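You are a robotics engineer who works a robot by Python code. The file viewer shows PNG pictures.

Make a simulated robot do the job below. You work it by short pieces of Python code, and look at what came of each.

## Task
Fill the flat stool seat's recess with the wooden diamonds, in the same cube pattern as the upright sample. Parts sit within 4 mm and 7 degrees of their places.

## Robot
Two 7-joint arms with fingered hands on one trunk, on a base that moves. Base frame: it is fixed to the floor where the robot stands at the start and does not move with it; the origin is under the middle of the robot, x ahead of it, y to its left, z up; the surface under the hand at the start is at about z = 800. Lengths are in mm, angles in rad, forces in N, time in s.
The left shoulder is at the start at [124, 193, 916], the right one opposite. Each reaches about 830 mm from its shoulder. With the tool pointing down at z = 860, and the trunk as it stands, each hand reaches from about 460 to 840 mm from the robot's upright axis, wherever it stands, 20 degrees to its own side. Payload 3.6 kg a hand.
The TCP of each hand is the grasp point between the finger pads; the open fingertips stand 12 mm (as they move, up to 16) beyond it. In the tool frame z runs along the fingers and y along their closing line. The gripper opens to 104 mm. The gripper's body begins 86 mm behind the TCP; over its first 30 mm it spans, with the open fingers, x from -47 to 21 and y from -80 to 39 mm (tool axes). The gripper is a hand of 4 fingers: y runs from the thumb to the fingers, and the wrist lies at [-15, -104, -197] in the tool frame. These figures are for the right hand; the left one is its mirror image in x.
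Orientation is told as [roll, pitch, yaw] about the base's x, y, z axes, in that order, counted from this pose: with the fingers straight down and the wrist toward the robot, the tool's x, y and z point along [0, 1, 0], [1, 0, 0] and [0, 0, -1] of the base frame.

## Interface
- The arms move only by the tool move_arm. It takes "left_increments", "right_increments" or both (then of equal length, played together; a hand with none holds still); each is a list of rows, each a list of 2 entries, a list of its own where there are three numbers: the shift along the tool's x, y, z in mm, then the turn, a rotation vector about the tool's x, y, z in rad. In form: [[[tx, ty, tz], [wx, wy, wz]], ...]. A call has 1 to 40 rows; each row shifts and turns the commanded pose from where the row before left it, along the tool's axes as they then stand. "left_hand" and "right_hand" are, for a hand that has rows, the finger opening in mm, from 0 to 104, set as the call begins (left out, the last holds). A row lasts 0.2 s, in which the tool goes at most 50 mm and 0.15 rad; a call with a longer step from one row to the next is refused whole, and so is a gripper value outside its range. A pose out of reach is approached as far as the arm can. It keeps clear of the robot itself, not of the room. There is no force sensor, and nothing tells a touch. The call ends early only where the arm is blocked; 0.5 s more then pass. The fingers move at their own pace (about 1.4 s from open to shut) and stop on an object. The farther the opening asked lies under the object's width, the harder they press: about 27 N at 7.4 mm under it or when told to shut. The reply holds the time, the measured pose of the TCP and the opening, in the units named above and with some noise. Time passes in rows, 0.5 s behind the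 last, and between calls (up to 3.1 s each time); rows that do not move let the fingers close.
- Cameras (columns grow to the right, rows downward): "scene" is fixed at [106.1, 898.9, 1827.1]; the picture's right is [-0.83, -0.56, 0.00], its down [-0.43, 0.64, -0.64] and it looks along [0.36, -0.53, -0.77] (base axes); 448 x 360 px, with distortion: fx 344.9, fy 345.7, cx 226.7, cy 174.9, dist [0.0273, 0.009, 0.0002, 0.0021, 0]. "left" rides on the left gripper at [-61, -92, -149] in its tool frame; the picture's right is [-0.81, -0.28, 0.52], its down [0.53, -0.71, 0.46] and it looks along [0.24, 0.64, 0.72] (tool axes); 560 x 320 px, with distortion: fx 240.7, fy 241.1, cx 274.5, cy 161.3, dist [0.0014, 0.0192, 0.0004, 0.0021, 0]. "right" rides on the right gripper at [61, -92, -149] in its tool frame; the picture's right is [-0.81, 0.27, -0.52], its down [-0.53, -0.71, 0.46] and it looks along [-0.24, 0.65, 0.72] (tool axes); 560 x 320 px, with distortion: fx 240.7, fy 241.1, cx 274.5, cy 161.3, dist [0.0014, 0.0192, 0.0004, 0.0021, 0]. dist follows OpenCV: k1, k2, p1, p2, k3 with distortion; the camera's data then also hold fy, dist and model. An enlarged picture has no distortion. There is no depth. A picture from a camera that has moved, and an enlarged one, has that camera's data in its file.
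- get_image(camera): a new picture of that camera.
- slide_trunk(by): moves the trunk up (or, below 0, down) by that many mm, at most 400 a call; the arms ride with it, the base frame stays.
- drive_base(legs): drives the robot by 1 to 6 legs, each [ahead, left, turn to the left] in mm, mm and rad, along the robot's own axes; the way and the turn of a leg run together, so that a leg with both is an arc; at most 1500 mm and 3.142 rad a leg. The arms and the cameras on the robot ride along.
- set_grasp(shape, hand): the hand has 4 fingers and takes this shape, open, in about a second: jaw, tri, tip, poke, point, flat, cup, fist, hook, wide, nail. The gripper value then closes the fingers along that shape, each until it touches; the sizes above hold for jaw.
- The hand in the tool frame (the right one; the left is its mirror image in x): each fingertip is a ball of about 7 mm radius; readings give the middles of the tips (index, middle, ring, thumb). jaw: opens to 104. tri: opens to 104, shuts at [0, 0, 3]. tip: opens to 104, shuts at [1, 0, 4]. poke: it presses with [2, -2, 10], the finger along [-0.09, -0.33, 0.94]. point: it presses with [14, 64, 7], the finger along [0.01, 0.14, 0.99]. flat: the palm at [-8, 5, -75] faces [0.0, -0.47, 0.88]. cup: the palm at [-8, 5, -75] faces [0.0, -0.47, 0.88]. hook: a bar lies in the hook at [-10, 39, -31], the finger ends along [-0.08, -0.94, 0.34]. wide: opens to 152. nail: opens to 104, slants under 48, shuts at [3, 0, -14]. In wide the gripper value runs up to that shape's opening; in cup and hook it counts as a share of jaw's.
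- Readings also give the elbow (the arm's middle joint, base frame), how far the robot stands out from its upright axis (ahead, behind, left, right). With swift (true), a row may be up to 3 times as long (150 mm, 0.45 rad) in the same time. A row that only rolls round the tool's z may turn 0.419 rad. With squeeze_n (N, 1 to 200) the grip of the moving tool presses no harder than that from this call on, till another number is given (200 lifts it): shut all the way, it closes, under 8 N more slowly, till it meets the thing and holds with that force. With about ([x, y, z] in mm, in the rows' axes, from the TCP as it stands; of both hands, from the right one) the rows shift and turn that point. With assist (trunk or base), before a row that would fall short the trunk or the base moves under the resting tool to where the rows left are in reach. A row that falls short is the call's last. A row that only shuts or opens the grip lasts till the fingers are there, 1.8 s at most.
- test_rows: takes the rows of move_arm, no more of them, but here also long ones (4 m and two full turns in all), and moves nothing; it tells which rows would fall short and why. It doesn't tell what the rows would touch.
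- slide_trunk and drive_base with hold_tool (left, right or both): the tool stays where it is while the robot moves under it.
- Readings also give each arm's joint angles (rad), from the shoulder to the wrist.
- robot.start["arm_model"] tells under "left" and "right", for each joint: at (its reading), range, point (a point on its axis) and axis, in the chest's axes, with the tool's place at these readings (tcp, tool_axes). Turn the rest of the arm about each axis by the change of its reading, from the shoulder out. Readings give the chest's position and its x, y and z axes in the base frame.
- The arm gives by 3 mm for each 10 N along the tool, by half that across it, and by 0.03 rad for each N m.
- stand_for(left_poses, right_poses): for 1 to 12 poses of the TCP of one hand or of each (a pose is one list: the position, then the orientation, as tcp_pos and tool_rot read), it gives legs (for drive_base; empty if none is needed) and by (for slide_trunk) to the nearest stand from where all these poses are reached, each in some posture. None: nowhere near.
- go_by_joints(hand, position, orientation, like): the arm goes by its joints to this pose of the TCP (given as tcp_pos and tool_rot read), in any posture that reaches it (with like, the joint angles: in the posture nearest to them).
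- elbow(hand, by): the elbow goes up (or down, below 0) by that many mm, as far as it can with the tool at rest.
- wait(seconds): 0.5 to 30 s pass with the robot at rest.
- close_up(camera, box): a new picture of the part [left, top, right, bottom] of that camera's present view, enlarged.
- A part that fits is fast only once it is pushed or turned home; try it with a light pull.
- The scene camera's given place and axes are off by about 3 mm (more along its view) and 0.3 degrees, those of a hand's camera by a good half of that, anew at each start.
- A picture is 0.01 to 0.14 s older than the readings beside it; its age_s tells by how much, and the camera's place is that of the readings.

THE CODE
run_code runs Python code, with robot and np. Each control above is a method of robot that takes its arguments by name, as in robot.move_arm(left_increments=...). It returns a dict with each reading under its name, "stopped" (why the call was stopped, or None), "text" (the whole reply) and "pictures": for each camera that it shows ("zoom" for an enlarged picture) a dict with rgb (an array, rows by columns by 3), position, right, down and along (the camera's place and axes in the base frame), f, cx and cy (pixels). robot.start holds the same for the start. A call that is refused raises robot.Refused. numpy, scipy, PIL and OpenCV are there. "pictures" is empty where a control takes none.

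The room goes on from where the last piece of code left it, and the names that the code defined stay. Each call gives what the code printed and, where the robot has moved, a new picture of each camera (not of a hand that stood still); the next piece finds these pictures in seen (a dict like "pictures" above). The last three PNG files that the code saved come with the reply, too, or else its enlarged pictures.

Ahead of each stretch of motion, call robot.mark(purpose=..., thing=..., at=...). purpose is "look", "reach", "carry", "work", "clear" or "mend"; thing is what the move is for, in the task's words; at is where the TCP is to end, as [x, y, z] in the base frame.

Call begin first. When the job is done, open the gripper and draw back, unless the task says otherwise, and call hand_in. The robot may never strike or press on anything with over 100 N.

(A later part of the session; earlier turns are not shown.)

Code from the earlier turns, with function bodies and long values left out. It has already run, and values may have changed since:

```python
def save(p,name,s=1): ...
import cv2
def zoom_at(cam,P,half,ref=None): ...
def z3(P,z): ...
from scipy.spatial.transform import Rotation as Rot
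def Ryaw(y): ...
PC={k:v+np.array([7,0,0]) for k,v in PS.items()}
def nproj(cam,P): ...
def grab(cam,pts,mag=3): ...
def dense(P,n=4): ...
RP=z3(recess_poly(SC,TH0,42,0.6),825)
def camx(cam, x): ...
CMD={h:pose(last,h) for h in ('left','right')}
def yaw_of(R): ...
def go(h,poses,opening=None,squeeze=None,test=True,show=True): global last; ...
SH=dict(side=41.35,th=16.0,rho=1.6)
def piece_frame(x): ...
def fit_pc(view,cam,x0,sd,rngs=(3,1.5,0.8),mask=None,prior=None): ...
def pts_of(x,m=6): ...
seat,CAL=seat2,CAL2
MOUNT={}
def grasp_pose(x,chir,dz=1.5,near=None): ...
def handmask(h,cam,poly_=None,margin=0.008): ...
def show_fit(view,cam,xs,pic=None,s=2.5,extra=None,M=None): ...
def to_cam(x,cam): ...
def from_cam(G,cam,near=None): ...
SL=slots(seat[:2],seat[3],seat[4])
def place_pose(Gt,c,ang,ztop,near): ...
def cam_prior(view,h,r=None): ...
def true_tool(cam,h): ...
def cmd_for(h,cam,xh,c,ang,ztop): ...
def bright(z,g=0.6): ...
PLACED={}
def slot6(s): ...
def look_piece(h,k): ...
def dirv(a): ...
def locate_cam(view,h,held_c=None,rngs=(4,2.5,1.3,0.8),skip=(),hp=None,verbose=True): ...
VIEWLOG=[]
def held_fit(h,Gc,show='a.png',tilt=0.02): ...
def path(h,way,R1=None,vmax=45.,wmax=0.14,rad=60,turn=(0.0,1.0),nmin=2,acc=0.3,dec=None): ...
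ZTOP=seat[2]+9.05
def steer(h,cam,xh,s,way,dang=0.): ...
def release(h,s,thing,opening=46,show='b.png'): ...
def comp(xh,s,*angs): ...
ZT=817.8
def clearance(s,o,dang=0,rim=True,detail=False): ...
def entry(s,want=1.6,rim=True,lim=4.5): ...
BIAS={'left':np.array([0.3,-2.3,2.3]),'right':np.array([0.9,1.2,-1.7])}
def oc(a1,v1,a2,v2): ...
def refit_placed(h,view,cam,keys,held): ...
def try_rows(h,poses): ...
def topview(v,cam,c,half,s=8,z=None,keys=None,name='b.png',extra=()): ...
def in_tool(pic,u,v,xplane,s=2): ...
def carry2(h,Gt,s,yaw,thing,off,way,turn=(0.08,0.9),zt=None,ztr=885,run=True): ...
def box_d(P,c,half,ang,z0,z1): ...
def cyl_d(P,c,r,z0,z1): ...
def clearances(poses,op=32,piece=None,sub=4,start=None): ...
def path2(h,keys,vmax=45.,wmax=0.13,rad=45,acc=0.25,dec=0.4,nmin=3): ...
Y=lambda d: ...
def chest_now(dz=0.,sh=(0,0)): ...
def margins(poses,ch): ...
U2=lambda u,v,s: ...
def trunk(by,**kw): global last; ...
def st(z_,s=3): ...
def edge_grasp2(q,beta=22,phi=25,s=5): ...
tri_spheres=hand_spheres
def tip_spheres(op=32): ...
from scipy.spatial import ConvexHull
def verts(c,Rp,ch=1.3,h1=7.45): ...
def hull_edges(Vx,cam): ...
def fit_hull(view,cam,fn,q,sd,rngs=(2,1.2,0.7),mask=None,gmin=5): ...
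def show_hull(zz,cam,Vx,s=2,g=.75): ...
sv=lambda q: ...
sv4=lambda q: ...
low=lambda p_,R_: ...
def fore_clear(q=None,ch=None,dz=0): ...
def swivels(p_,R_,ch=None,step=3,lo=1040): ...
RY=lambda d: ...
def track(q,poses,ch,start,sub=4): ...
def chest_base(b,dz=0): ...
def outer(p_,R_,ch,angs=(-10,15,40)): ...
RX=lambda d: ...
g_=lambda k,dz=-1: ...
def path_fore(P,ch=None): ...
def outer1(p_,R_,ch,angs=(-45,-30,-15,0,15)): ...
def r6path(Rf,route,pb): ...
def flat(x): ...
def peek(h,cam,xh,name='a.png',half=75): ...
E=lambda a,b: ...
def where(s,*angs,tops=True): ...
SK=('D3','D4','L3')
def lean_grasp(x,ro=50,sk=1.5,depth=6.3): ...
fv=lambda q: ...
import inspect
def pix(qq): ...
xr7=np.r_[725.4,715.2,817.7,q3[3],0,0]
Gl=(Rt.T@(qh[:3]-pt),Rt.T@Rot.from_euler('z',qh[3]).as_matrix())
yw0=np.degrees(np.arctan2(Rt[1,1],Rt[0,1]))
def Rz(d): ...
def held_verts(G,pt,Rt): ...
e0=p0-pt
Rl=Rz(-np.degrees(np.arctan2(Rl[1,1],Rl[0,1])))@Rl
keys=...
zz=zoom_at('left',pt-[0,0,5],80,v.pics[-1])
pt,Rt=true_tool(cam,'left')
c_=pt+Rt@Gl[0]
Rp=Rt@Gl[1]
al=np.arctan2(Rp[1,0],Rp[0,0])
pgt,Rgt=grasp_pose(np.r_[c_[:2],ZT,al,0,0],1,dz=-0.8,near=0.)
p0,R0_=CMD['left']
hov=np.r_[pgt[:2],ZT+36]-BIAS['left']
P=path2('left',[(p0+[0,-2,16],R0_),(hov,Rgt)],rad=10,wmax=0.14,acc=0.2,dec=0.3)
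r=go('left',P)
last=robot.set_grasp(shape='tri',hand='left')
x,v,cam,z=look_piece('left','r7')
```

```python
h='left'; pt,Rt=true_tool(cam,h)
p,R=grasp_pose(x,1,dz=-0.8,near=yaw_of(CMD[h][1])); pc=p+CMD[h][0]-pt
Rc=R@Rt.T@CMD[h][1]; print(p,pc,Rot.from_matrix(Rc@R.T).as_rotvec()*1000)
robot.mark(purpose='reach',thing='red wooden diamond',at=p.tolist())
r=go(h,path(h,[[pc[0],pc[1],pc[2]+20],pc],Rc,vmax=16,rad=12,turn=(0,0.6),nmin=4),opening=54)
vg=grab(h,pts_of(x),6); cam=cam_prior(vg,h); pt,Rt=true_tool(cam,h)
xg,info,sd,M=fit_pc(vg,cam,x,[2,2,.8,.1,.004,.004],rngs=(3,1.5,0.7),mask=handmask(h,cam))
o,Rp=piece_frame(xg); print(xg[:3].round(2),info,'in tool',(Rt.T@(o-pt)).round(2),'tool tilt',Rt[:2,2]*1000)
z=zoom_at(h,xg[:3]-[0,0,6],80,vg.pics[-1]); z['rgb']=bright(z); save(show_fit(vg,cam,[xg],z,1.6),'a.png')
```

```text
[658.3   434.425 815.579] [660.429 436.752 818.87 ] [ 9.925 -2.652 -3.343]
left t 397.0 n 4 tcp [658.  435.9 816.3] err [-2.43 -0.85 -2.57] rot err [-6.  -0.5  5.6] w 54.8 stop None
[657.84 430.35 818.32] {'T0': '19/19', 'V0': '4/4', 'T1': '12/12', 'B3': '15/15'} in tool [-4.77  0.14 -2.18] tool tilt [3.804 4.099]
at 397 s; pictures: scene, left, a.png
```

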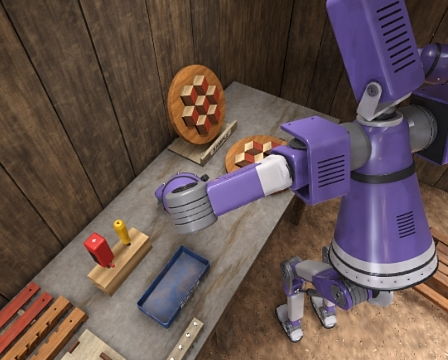

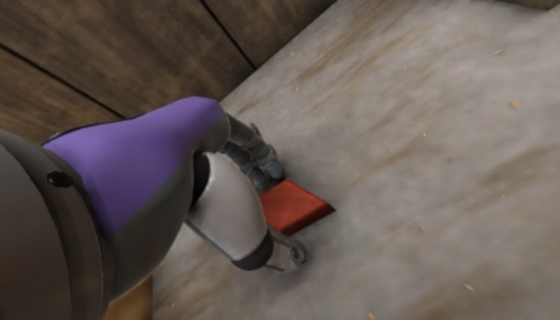

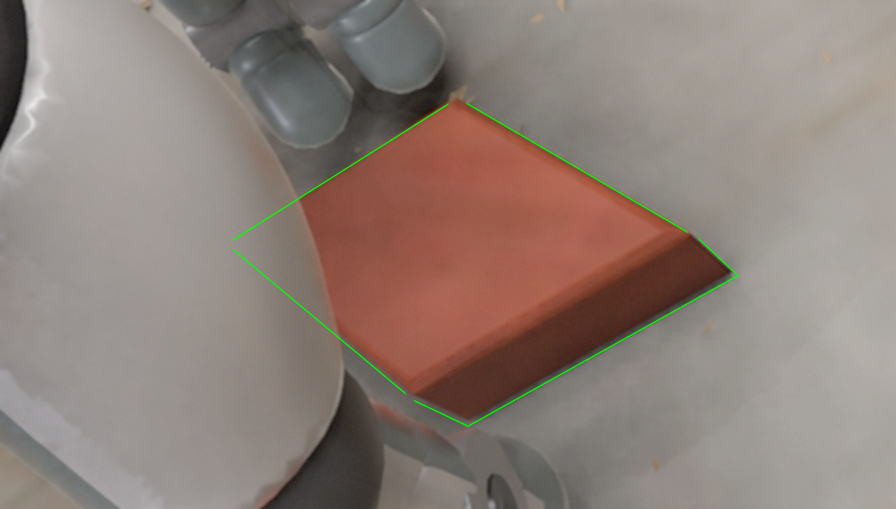

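```python
p0,R0_=CMD['left']
r=go(h,[(p0+[0,0,1.1],R0_),(p0+[0,0,1.1],R0_)],opening=0,squeeze=6,test=False); print(r['left_fingertips'])
vg=grab(h,pts_of(x),6); cam=cam_prior(vg,h); pt,Rt=true_tool(cam,h)
xg,info,sd,M=fit_pc(vg,cam,np.r_[xg[:2],817.8,xg[3],0,0],[2,2,.6,.1,.004,.004],rngs=(3,1.5,0.7),mask=handmask(h,cam))
o,Rp=piece_frame(xg); GtL=(Rt.T@(o-pt),Rt.T@Rp); GcL=to_cam(xg,cam); print(xg[:3].round(2),np.degrees(xg[3]),info,'in tool',GtL[0].round(2))
z=zoom_at(h,xg[:3]-[0,0,6],80,vg.pics[-1]); z['rgb']=bright(z); save(show_fit(vg,cam,[xg],z,1.6),'a.png')
```

```text
left t 397.9 n 2 tcp [657.  435.1 816. ] err [-3.43 -1.65 -3.97] rot err [-6.  -0.5  5.6] w 33.7 stop None
[[-9.6, 22.3, 3.8], [9.2, 22.4, 3.3], [25.0, -7.4, -55.8], [-0.3, -26.1, 2.7]]
[655.75 430.8  817.9 ] -121.86164847579253 {'T0': '19/19', 'V0': '4/4', 'T1': '12/12', 'B3': '14/14'} in tool [-4.45 -1.23 -1.56]
at 398 s; pictures: scene, left, a.png
```

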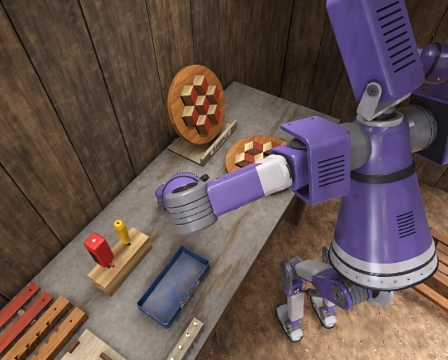

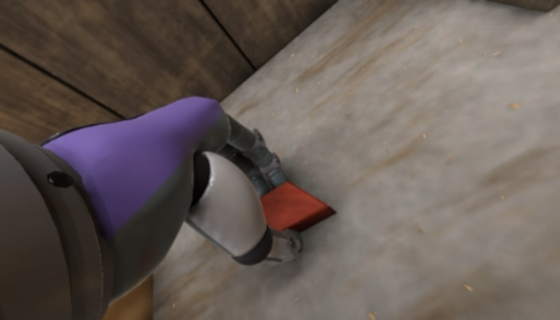

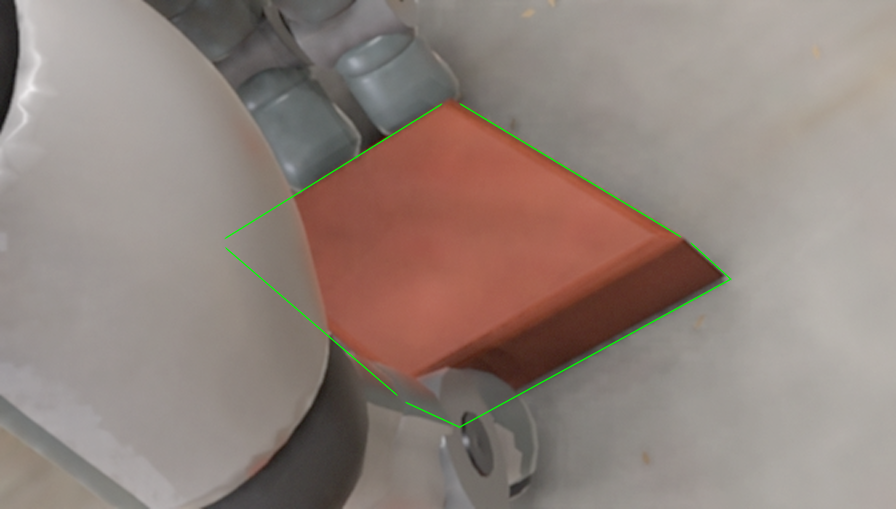

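```python
print(BIAS, [ (np.round(np.array(l[1][0])-l[3][0],1)) for l in VIEWLOG[-4:]])
p,R=place_pose(GtL,SL['R4'][:2],SL['R4'][2],ZTOP+24.5,np.radians(-88)); print(p,np.degrees(yaw_of(R)))
p0,R0_=CMD['left']
keys=[(p0+[-3,-6,48],Rz(-3)@R0_),(np.array([570,250,890.]),Rz(-50)@Ryaw(0)),(np.r_[p[:2]+[3,6],888.],R),(p+[1.5,1,0],R)]
P=path2('left',keys,vmax=40,rad=40,acc=0.3,dec=0.4)
print(len(P),try_rows('left',P+[(P[-1][0]-[0,0,14],R)])[:400])
print(clearances(P,32,piece=GtL)); print(path_fore(P))
print(np.array([p_ for p_,_ in P]).round())
```

```text
{'left': array([-1.5, -1.5,  3. ]), 'right': array([ 0.9,  1.2, -1.7])} [array([-1.9, -1.5,  0.9]), array([-0.8, -1.3,  1.5]), array([-1.3, -0.7,  1.6]), array([-2.6, -1.4,  0.3])]
[491.204  60.611 857.523] -87.08826261468916
19 every row is in reach
left fingertips at the last pose, as now bent (base frame): [[483.0, 38.0, 841.0], [501.0, 38.0, 841.0], [515.0, 69.0, 901.0], [489.0, 87.0, 842.0]]
{}
([120, 120, 120, 120, 120, 120, 120, 120, 120, 120, 120, 120, 120, 120, 120, 120, 120, 120, 120], array([ 536.,  449., 1110.]), array([ 1.45,  1.09, -1.46,  2.23,  0.91, -0.8 ,  0.36]))
[[660. 436. 829.]
 [658. 432. 846.]
 [652. 420. 863.]
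 [642. 399. 872.]
 [630. 373. 875.]
 [616. 346. 878.]
 [603. 318. 882.]
 [589. 290. 885.]
 [576. 261. 888.]
 [562. 231. 889.]
 [549. 199. 889.]
 [536. 168. 889.]
 [524. 139. 889.]
 [514. 115. 889.]
 [506.  94. 888.]
 [499.  77. 884.]
 [494.  65. 874.]
 [493.  62. 863.]
 [493.  62. 858.]]
at 398 s; pictures: scene
```

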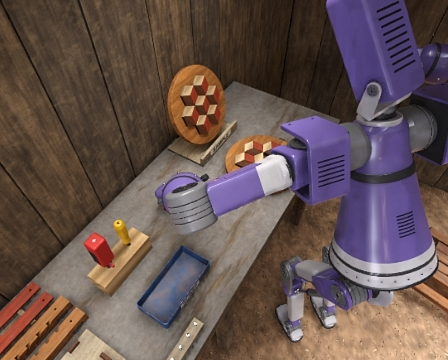

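```python
robot.mark(purpose='carry',thing='red wooden diamond',at=[float(p[0]),float(p[1]),float(ZTOP+12)])
r=go('left',P); print(r['left_fingertips'])
xh,v,cam=held_fit('left',GcL)
comp(xh,'R4',30,90)
```

```text
left t 402.0 n 19 tcp [490.8  60.1 860.7] err [-1.9  -1.51  3.18] rot err [-9.9 -2.5  4. ] w 29.6 stop None
[[-8.9, 21.1, 4.0], [8.1, 21.1, 4.1], [25.6, -5.0, -65.8], [-1.2, -26.3, 3.3]]
cam corr [0.25 0.25 2.24] [-0.5 -1.3  1.5] sd [0.07 0.08 0.1 ] n 390 inl 323
    | R7.T2:-0.0 R7.T3:-0.1 R5.T2:-0.1 R5.T3:0.0 D7.T2:0.1 L2.T2:0.1 L2.T3:-0.2 R6.T2:0.1 R6.T3:-0.3 D6.T0:0.2 D6.T1:-0.5 D6.T2:-0.2 L3.T2:0.3 D5.T2:0.2 L6.T1:0.1 L6.T2:-0.2 L6.T3:0.0 L7.T1:0.1 L7.T2:-0.0 L7.B3:0.1 D1.T2:0.3 L1.T2:0.0 D2.T3:-0.1 L4.T3:0.0 R1.T0:0.5 R1.T3:-0.3 D4.T2:0.3 D4.T3:-0.4 R3.T0:-0.3
held [486.06  61.84 862.2 ] 152.28 slip [-0.03  0.09 -0.56] [-0.65  1.95 -0.14] {'T0': '19/19', 'V0': '4/4', 'T1': '9/12', 'B3': '14/14'} sd [0.08 0.19 0.35]
along {30: -0.14, 90: 0.69} deg -0.36 top over tops 27.61 tilt [ 1.5 -0.2]
at 402 s; pictures: scene, left, a.png
```

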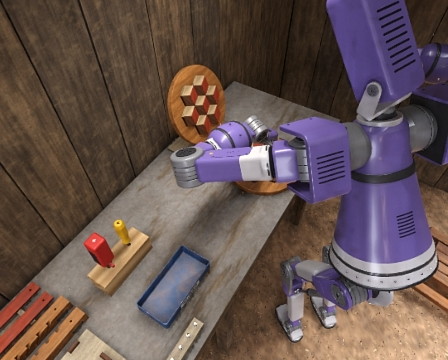

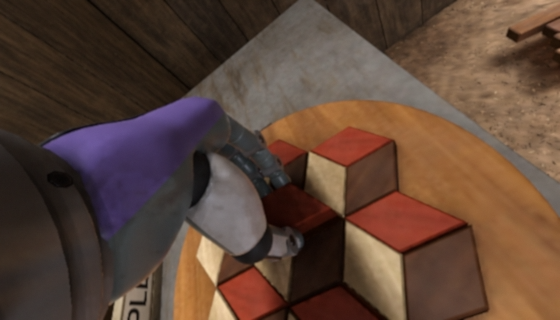

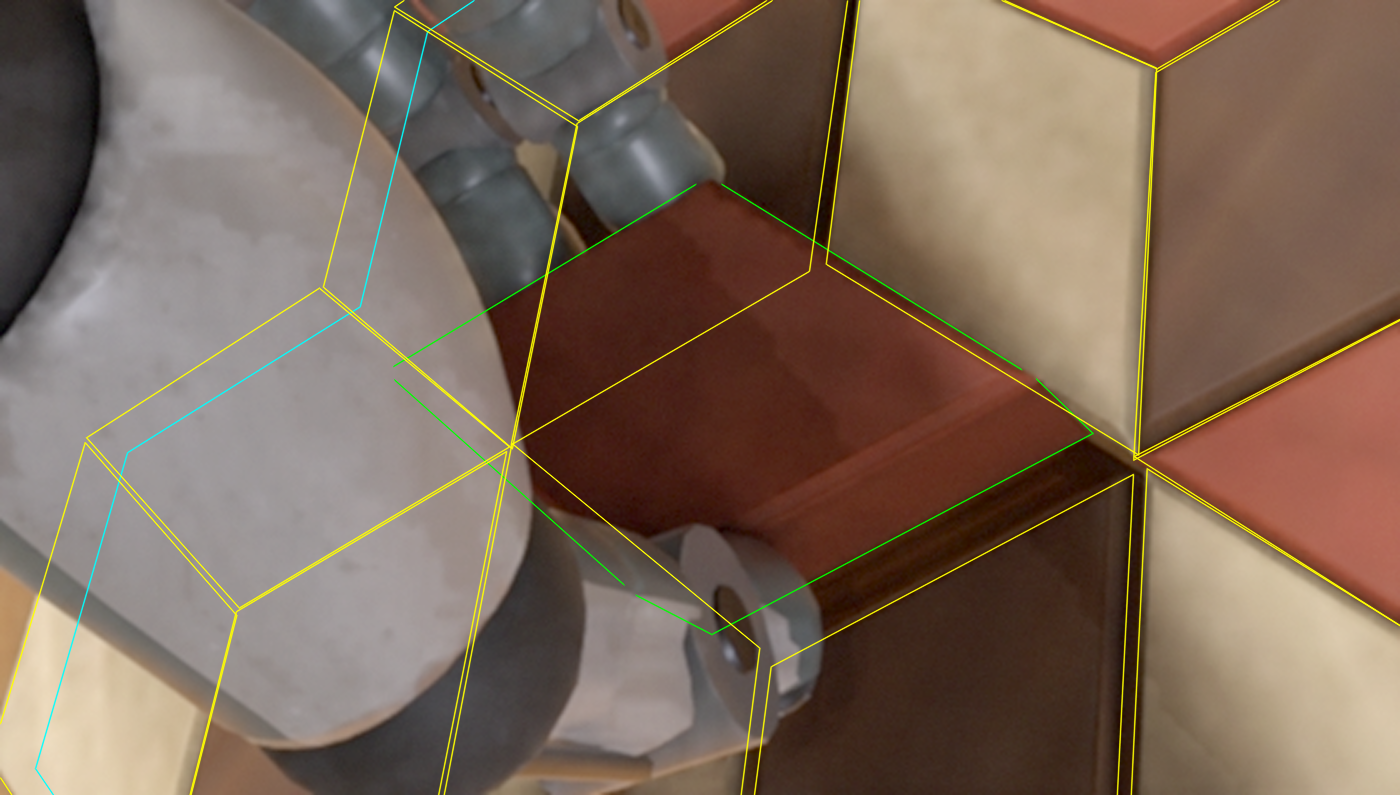

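```python
bak={k:x_.copy() for k,x_ in PLACED.items()}
for k in ['L4','D4','L7','D5','R3','R7','L6','D7']:
    if k in PLACED: print(k,(PLACED[k]-slot6(k))[:2].round(2),np.degrees(PLACED[k][3]-slot6(k)[3]).round(2))
print('SK',SK)
refit_placed('left',v,cam,['L7','D4','D5','L4'],[xh])
print(clearance('R4',np.zeros(2),detail=True)); 
best=entry('R4',want=1.2,lim=2.5); print({a:round(float(best@dirv(a)),2) for a in (30,90)})
topview(v,cam,SL['R4'][:2],75,s=7)
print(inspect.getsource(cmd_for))
```

```text
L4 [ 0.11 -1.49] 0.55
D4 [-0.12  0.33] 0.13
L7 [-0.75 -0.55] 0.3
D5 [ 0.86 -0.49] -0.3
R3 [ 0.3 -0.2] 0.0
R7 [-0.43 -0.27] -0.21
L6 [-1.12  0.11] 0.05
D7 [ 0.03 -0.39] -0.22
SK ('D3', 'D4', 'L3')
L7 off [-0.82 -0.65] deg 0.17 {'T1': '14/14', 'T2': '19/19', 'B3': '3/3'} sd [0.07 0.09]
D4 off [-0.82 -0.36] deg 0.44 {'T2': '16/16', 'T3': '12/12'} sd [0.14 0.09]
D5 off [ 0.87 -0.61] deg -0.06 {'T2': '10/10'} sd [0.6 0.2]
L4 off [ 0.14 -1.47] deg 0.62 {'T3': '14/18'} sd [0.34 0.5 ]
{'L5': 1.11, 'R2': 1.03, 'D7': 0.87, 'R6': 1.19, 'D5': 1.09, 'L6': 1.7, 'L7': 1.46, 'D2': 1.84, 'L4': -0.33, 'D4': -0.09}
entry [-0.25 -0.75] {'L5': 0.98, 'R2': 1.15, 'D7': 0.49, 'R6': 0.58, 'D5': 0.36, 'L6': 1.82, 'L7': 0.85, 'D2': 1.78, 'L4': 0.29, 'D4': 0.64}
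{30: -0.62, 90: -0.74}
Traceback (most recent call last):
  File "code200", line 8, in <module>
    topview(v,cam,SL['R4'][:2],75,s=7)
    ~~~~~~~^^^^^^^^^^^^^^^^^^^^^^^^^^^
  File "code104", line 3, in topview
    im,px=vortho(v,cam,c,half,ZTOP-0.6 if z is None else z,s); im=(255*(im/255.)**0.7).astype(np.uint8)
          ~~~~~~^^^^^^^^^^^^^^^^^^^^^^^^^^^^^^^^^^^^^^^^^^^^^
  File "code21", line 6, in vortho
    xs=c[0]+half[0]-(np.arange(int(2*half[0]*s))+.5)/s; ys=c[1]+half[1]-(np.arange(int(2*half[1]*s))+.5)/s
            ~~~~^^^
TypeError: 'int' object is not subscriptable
at 402 s; pictures: none, as the robot has not moved
```

```python
topview(v,cam,SL['R4'][:2],(75,75),s=7)
print(SH)
print({a:round(float((PLACED['D4']-slot6('D4'))[:2]@dirv(a)),2) for a in (30,90)})
for k in PLACED:
    print(k,SL[k][:2].round(1),(PLACED[k]-slot6(k))[:2].round(2),end=' | ')
```

```text
{'side': 41.63, 'th': 16.2, 'rho': 1.85}
{30: -0.88, 90: -0.32}
R7 [425.2  22.2] [-0.43 -0.27] | R5 [490.1 -11.3] [ 0.51 -0.38] | L5 [520.8   8.4] [0.43 0.08] | R2 [551.6  28.1] [ 0.55 -0.33] | D7 [423.5  58.7] [ 0.03 -0.39] | L2 [582.3  47.7] [0.54 0.26] | R6 [421.8  95.2] [ 0.12 -0.89] | D6 [420.2 131.6] [ 0.95 -0.07] | L3 [514.1 154.2] [-0.8   0.93] | D3 [481.7 171. ] [-0.61  0.22] | D5 [488.4  25.1] [ 0.87 -0.61] | L6 [452.6 114.9] [-1.12  0.11] | L7 [456.   41.9] [-0.82 -0.65] | D1 [546.5 137.5] [0.67 0.49] | L1 [578.9 120.7] [-0.41 -0.41] | D2 [549.9  64.5] [ 0.88 -0.51] | L4 [517.4  81.3] [ 0.14 -1.47] | R1 [548.2 101. ] [-0.36 -0.27] | D4 [485.   98.1] [-0.82 -0.36] | R3 [483.3 134.6] [ 0.3 -0.2] |
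at 402 s; pictures: b.png
```

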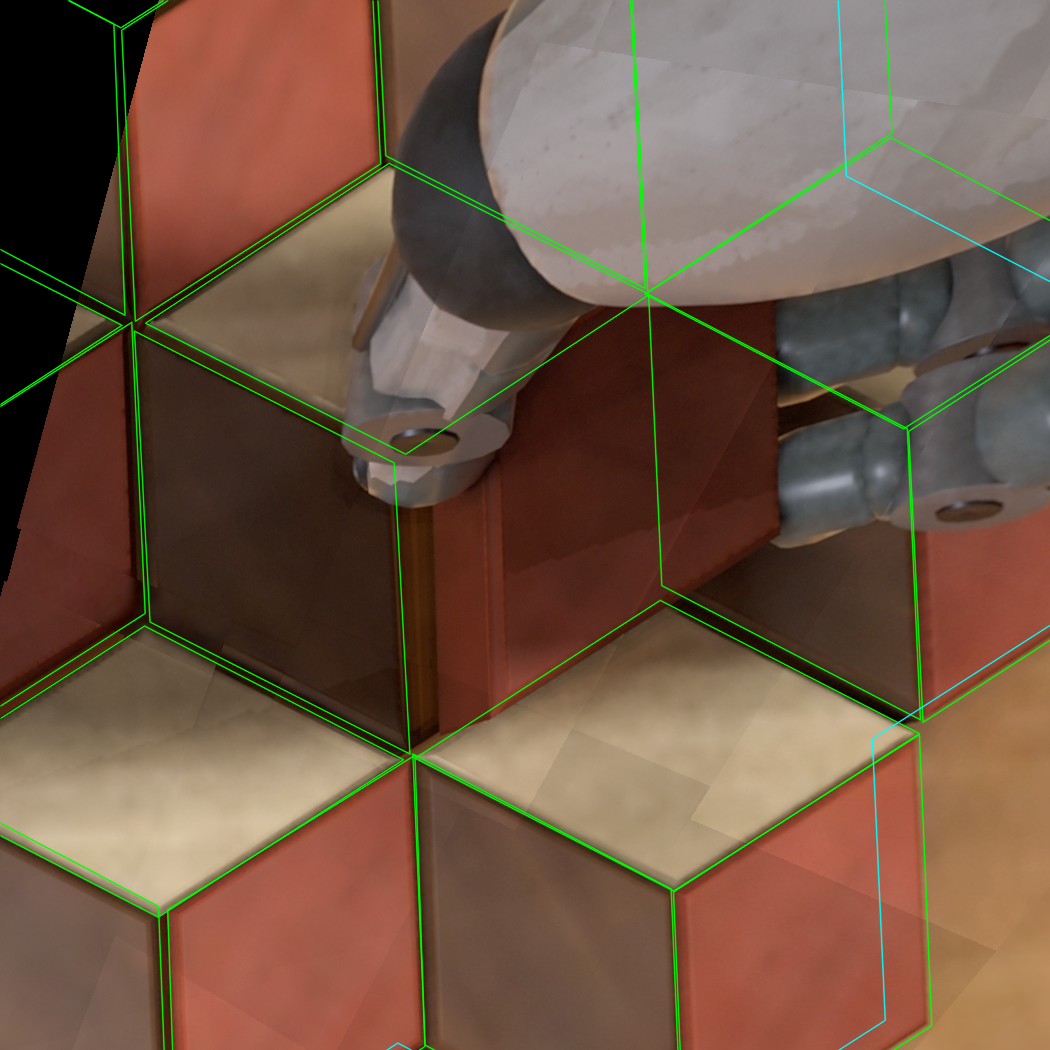

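```python
GcL=to_cam(xh,cam)
o_=oc(30,-0.8,90,-0.4); print(o_)
steer('left',cam,flat(xh),'R4',[(o_,24),(o_,21),(o_,19.6)],dang=np.radians(0.2))
xh,v,cam=held_fit('left',GcL); comp(xh,'R4',30,90); comp(flat(xh),'R4',30,90)
```

```text
[-0.674 -0.432]
left t 403.1 n 3 tcp [491.2  58.1 850.8] err [-1.46 -2.68  1.29] rot err [-7.9 -1.5  1.2] w 29.6 stop None
cam corr [-0.49  0.53  1.42] [-0.8 -1.2 -1.7] sd [0.06 0.07 0.1 ] n 383 inl 324
    | R7.T2:-0.1 R7.T3:-0.0 R5.T2:-0.1 R5.T3:0.1 D7.T2:0.2 L2.T2:0.0 L2.T3:-0.6 R6.T2:-0.0 R6.T3:-0.2 D6.T0:0.4 D6.T1:0.4 D6.T2:-0.0 L3.T2:0.4 D5.T2:0.0 L6.T1:0.0 L6.T2:0.0 L6.T3:-0.0 L7.T1:0.0 L7.T2:0.0 D1.T2:0.0 L1.T2:0.1 D2.T3:-0.1 L4.T3:-0.2 R1.T0:0.2 R1.T3:0.1 D4.T2:0.2 D4.T3:0.1 R3.T0:-0.4 R3.T3:-0.4
held [485.98  59.87 852.69] 152.55 slip [ 0.05 -0.31 -0.39] [-0.03  0.65 -0.44] {'T0': '19/19', 'V0': '4/4', 'T1': '11/12', 'B3': '14/14'} sd [0.07 0.17 0.33]
along {30: -1.08, 90: -1.08} deg -0.09 top over tops 18.1 tilt [ 2.2 -0.5]
along {30: -1.31, 90: -1.39} deg -0.09 top over tops 18.1 tilt [ 1.1 -0.3]
at 403 s; pictures: scene, left, a.png
```

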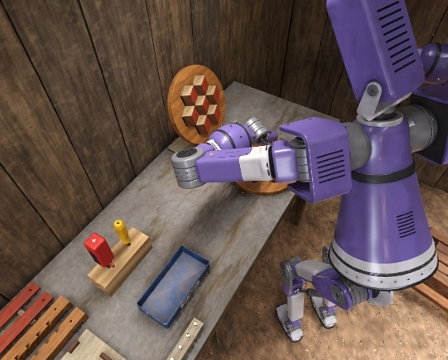

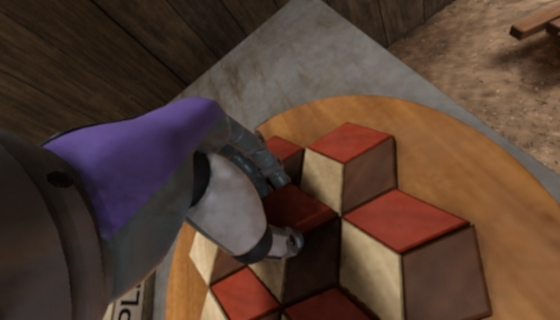

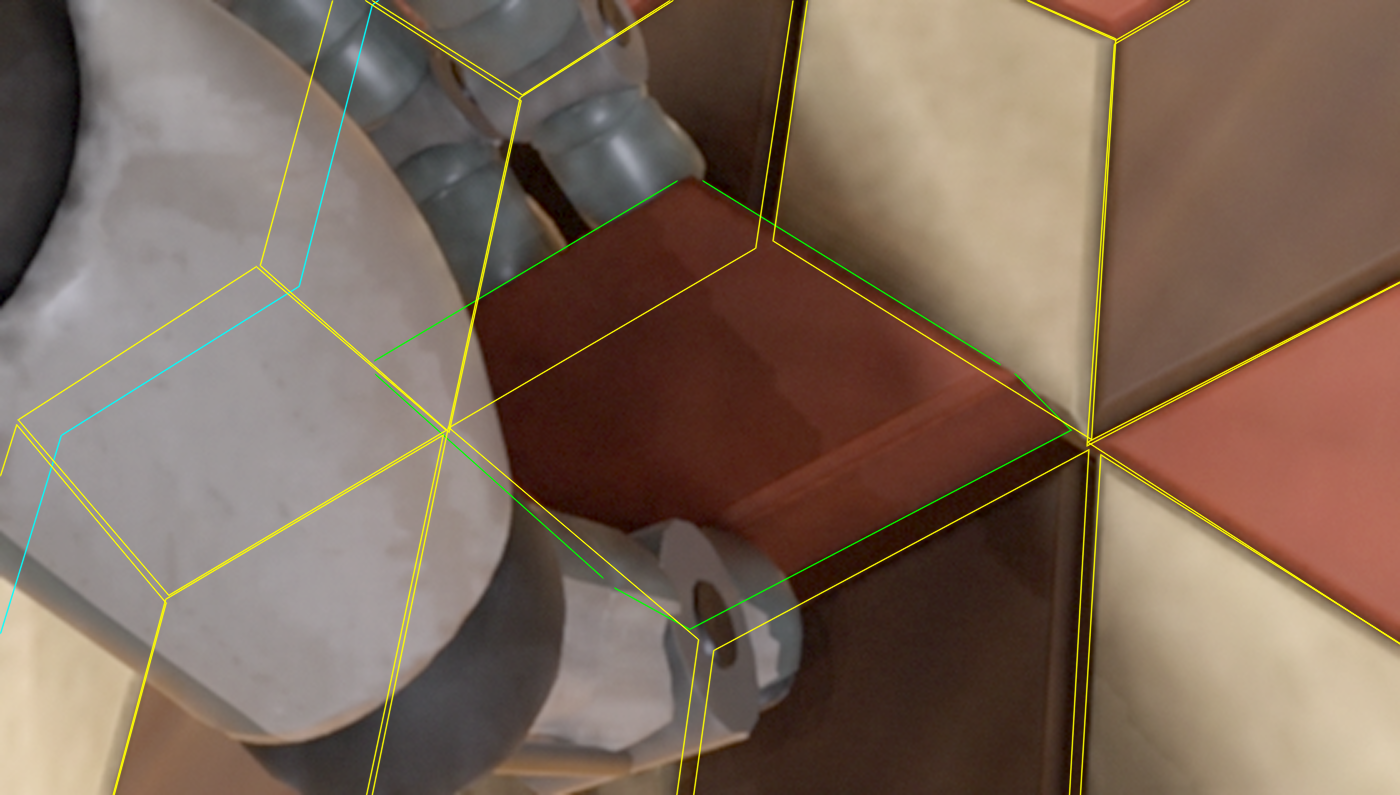

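```python
GcL=to_cam(xh,cam)
robot.mark(purpose='carry',thing='red wooden diamond',at=[491,60,float(ZTOP+12.5)])
steer('left',cam,flat(xh),'R4',[(o_,17.4),(o_,16),(o_,15.0)],dang=np.radians(0.2))
xh,v,cam=held_fit('left',GcL); comp(xh,'R4',30,90); comp(flat(xh),'R4',30,90); print(last['left_fingertips'])
```

```text
left t 404.0 n 3 tcp [490.2  60.8 847. ] err [-2.44 -0.99  0.59] rot err [-7.9 -1.5  5.1] w 29.6 stop None
cam corr [ 0.41 -0.65  2.33] [-1.1 -1.8 -1.1] sd [0.06 0.07 0.1 ] n 381 inl 308
    | R7.T2:-0.0 R7.T3:-0.1 R5.T2:-0.1 R5.T3:-0.0 D7.T2:0.2 L2.T2:0.1 L2.T3:-0.4 R6.T2:0.1 R6.T3:-0.2 D6.T0:0.1 D6.T1:-0.6 D6.T2:-0.1 L3.T2:0.4 D5.T2:0.1 L6.T1:0.0 L6.T2:-0.2 L6.T3:0.0 L7.T1:0.1 L7.T2:0.0 D1.T2:0.4 L1.T2:0.1 D2.T3:-0.1 L4.T3:-0.1 R1.T0:0.4 R1.T3:-0.1 D4.T3:0.1 R3.T0:-0.3 R3.T3:-0.6
held [486.8   59.55 849.17] 153.28 slip [ 0.86 -1.07 -0.46] [0.19 0.99 2.48] {'T0': '19/19', 'V0': '4/4', 'T1': '4/10', 'B3': '12/13'} sd [0.1  0.21 0.37]
along {30: -0.99, 90: -1.11} deg 0.63 top over tops 14.58 tilt [3.3 2. ]
along {30: -1.0, 90: -1.58} deg 0.63 top over tops 14.58 tilt [1.6 1. ]
[[-8.9, 21.1, 4.0], [8.1, 21.1, 4.1], [25.6, -5.0, -65.8], [-1.2, -26.3, 3.3]]
at 404 s; pictures: scene, left, a.png
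```

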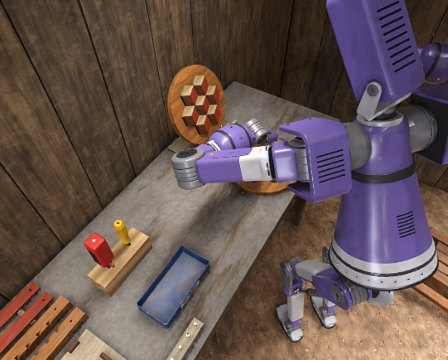

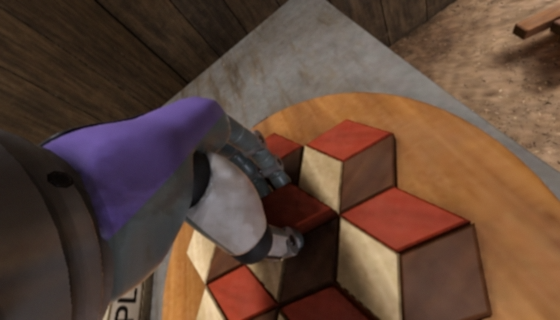

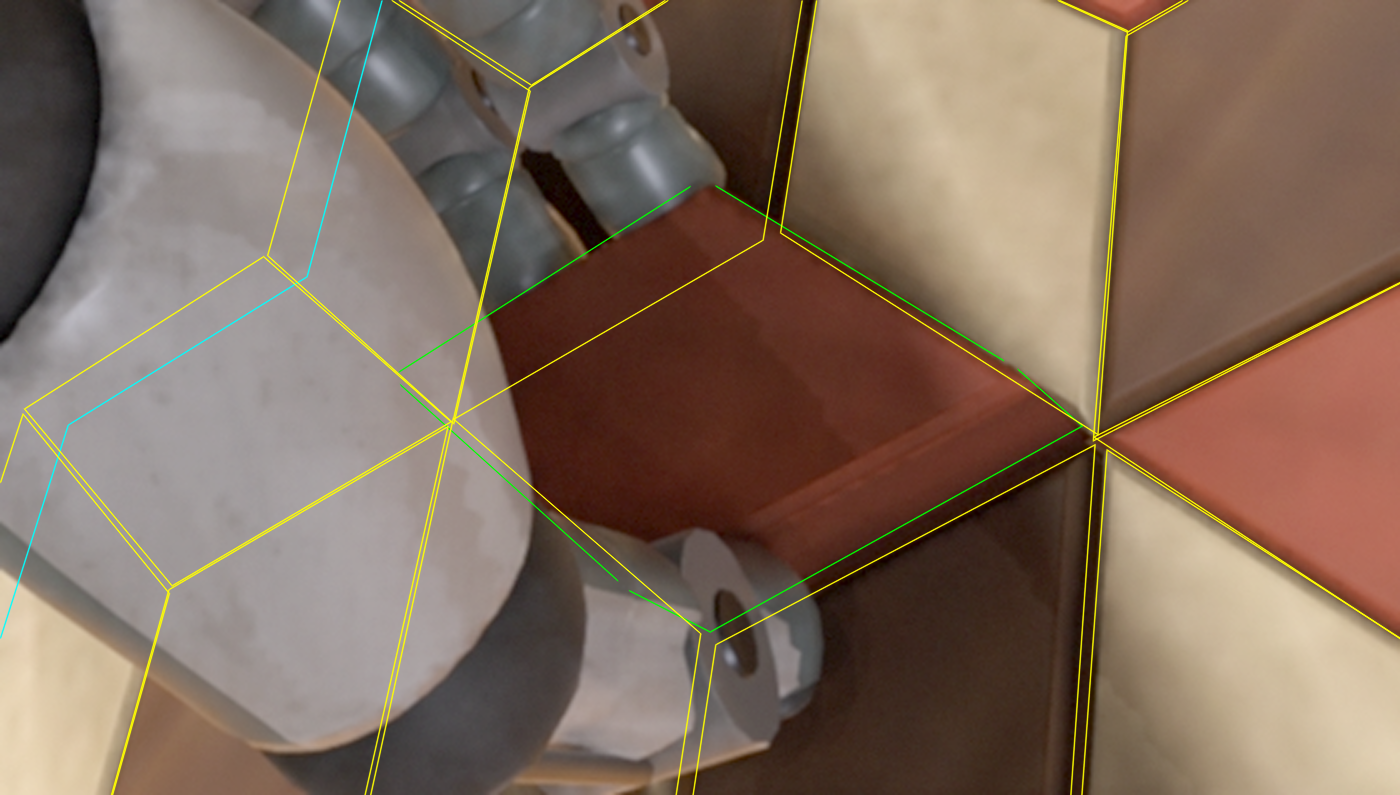

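```python
tip=np.r_[SL['R4'][:2]+36*np.array([np.cos(np.radians(153)),np.sin(np.radians(153))]),ZTOP+3]
z1=zoom_at('left',tip+[8,-2,0],46.7); z2=zoom_at('left',np.r_[SL['R4'][:2],ZTOP+12],46.7)
save(cv2.resize(bright(z1,0.5),None,fx=2.2,fy=2.2,interpolation=cv2.INTER_CUBIC),'a.png')
save(cv2.resize(bright(z2,0.5),None,fx=2.2,fy=2.2,interpolation=cv2.INTER_CUBIC),'b.png')
for rr in [(3,1.5,0.7),(1.2,0.6)]:
    x_,info,sd,M=fit_pc(v,cam,from_cam(GcL,cam),[1.5,1.5,.6,.03,.03,.03],rngs=rr,mask=handmask('left',cam)); print(info); comp(x_,'R4',30,90)
comp(from_cam(GcL,cam),'R4',30,90)
```

```text
{'T0': '19/19', 'V0': '3/4', 'T1': '5/11', 'B3': '12/13'}
along {30: -1.05, 90: -1.2} deg 0.49 top over tops 14.34 tilt [3.5 2.2]
{'T0': '19/19', 'V0': '4/4', 'T1': '12/12', 'B3': '2/2'}
along {30: -0.63, 90: -0.34} deg 0.59 top over tops 14.83 tilt [ 2. -1.]
along {30: -0.7, 90: -0.31} deg 0.45 top over tops 15.04 tilt [ 2.3 -0.5]
at 404 s; pictures: a.png, b.png
```

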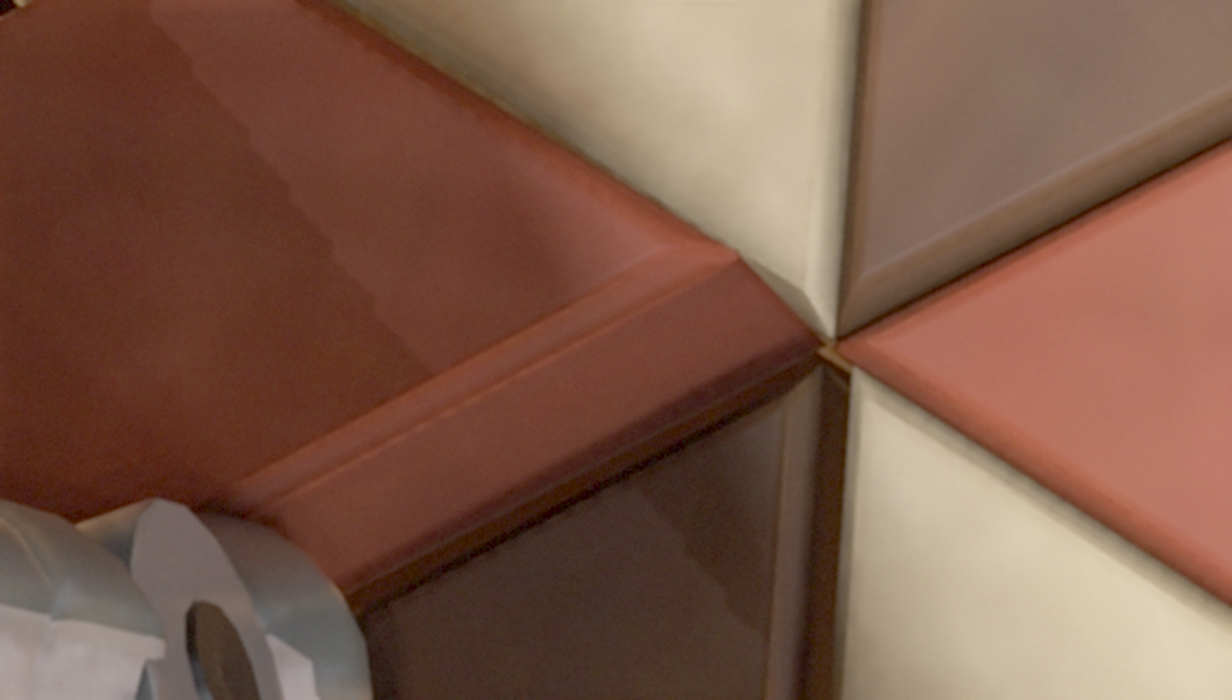

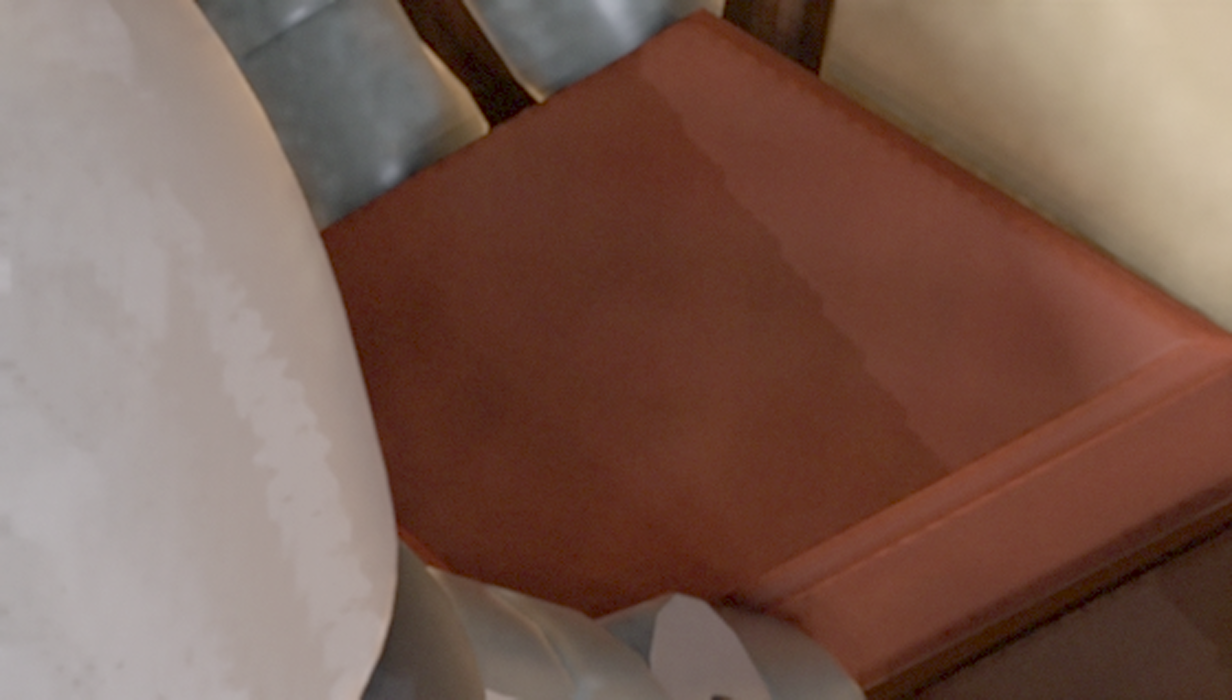

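```python
p0,R0_=CMD['left']
go('left',[(p0+[-0.05,-0.1,-0.9],R0_)],test=False)
go('left',[CMD['left']],opening=0,squeeze=1)
xh,v,cam=where('R4',30,90)
release('left','R4','red wooden diamond',opening=42)
```

```text
left t 404.3 n 1 tcp [490.3  60.9 847. ] err [-2.29 -0.79  1.49] rot err [-7.9 -1.6  7.1] w 29.6 stop None
left t 405.0 n 1 tcp [489.6  59.1 846.5] err [-2.99 -2.59  0.99] rot err [-7.8 -2.5  7.1] w 30.8 stop None
cam corr [-0.23  0.39  1.71] [-0.6  0.  -1.5] sd [0.06 0.08 0.1 ] n 362 inl 285
along {30: -1.33, 90: -0.61} deg 0.42 top over tops 13.69 tilt [ 1.1 -0.3]
left t 406.3 n 1 tcp [489.5  59.  846.7] err [-3.09 -2.69  1.19] rot err [-7.9 -1.6  7.1] w 40.0 stop None
at 406 s; pictures: scene, left, b.png
```

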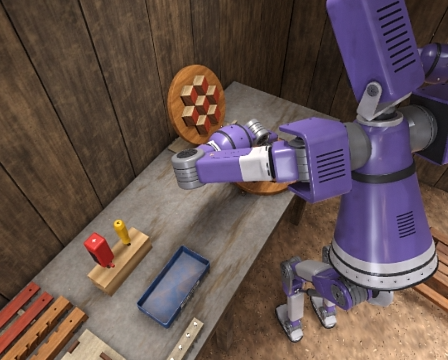

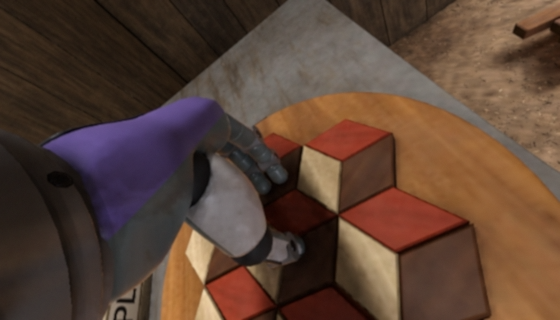

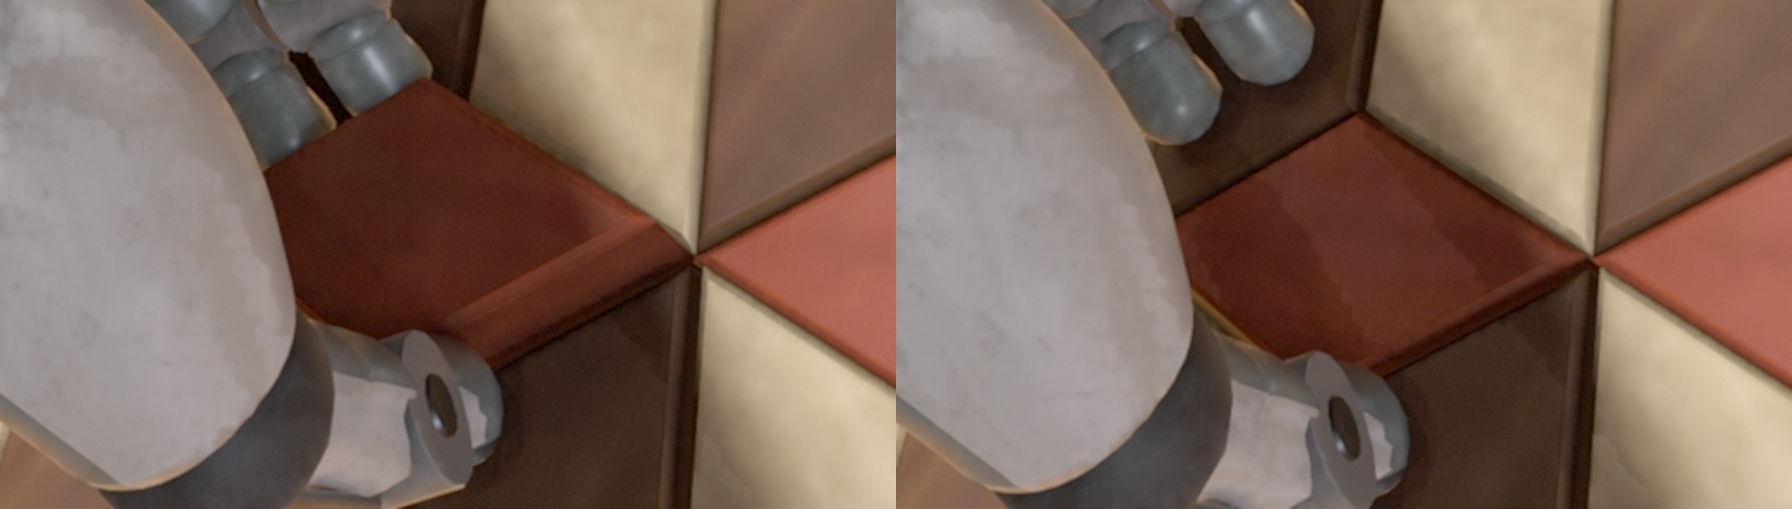

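```python
ref=robot.get_image(camera='left')['pictures']['left']
pts=z3(np.array(dense(RP))[:,:2],ZTOP)
res_=[]
for yw in (-88,-70,-55):
  for X in (500,530,560,590):
    for Yy in (160,200,240,280):
      for Z in (930,960,990):
        R_=Ryaw(np.radians(yw)); p_=np.array([X,Yy,Z],float)
        cm=camx((p_+R_@MOUNT['left'][0],R_@MOUNT['left'][1]),CAL['left'])
        n_=nproj(cm,pts); uv=n_*241+[274.5,161.3]
        ok=(uv[:,0]>322)&(uv[:,0]<552)&(uv[:,1]>8)&(uv[:,1]<312)
        res_.append((round(ok.mean(),2),round(ConvexHull(uv).volume),yw,X,Yy,Z))
res_.sort(reverse=True); print(res_[:12])
save(bright(robot.get_image(camera='right')['pictures']['right']),'a.png')
```

```text
[(np.float64(1.0), 28586, -70, 590, 160, 990), (np.float64(1.0), 21741, -55, 560, 240, 990), (np.float64(1.0), 20880, -55, 560, 280, 960), (np.float64(1.0), 18719, -55, 560, 280, 990), (np.float64(0.99), 25462, -55, 560, 200, 990), (np.float64(0.99), 22970, -70, 590, 200, 990), (np.float64(0.99), 22061, -55, 590, 280, 990), (np.float64(0.97), 24543, -55, 560, 240, 960), (np.float64(0.97), 18748, -70, 590, 240, 990), (np.float64(0.96), 30098, -55, 560, 160, 990), (np.float64(0.94), 25858, -55, 590, 240, 990), (np.float64(0.94), 24934, -55, 590, 280, 960)]
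at 406 s; pictures: a.png
```

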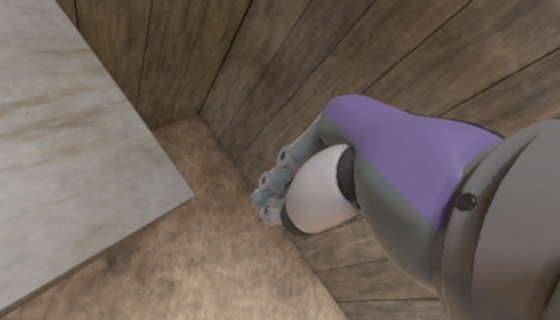

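```python
p0,R0_=CMD['left']; pe=np.array([560,255,975.]); Re=Ryaw(np.radians(-55))
Pfull=path2('left',[(p0+[0,0,55],R0_),(pe,Re)],vmax=45,rad=35)
print(len(Pfull),try_rows('left',Pfull)[:200],clearances(Pfull,104),path_fore(Pfull)[0]); print(np.array([p_ for p_,_ in Pfull]).round())
if 'every row' in try_rows('left',Pfull):
    robot.mark(purpose='clear',thing='stool seat',at=pe.tolist())
    k=[i for i,(p_,_) in enumerate(Pfull) if p_[2]>p0[2]+25][0]+1
    go('left',Pfull[:k],test=False); r=go('left',Pfull[k:],opening=104)
    v=grab('left',z3(np.array(dense(RP))[:,:2],ZTOP),4); cam=locate_cam(v,'left',verbose=True)
    topview(v,cam,np.mean([SL[k_][:2] for k_ in SL],0),(135,135),s=4.5,keys=(),name='a.png')
```

```text
8 every row is in reach
left fingertips at the last pose, as now bent (base frame): [[566.0, 227.0, 971.0], [580.0, 236.0, 971.0], [574.0, 275.0, 1030.0], [540.0, 279.0, 970.0]] {} [120, 120, 120, 120, 120, 120, 120, 120]
[[493.  62. 867.]
 [499.  81. 906.]
 [513. 119. 923.]
 [526. 158. 938.]
 [539. 196. 952.]
 [551. 228. 965.]
 [557. 247. 972.]
 [560. 255. 975.]]
left t 407.2 n 2 tcp [496.7  80.7 909. ] err [-2.52 -0.02  2.9 ] rot err [-11.7  -3.4   5.6] w 39.8 stop None
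left t 408.8 n 6 tcp [558.4 255.3 974.1] err [-1.6  0.3 -0.9] rot err [-13.4   1.6  -0.1] w 97.6 stop None
cam corr [-1.09  0.12  1.05] [ 0.5 -2.4 -0.7] sd [0.25 0.14 0.27] n 733 inl 546
   T7:0.3 | R7.T2:-0.1 R7.T3:0.0 R5.T2:-0.2 R5.T3:0.1 L5.T1:0.6 L5.T2:-0.0 R2.T2:0.9 R2.T3:-0.0 D7.T2:0.2 L2.T1:0.4 L2.T2:0.0 R6.T2:0.2 R6.T3:-0.1 D6.T2:0.0 L3.T1:-0.4 L3.T2:0.5 D3.T2:-0.3 D3.T3:0.8 D5.T2:0.0 D5.T3:-0.3 L6.T1:0.2 L6.T2:-0.0 L7.T1:-0.1 L7.T2:0.2 D1.T2:0.5 D1.T3:0.0 L1.T1:0.1 L1.T2:-0.1 L1.T3:0.1 D2.T2:0.0 D2.T3:-0.2 L4.T1:0.2 L4.T2:0.1 R1.T2:0.7 R1.T3:-0.1 D4.T2:-0.2 D4.T3:-0.0 R3.T2:-0.5 R3.T3:-0.5 R4.T2:0.7 R4.T3:0.8
at 414 s; pictures: scene, left, a.png
```

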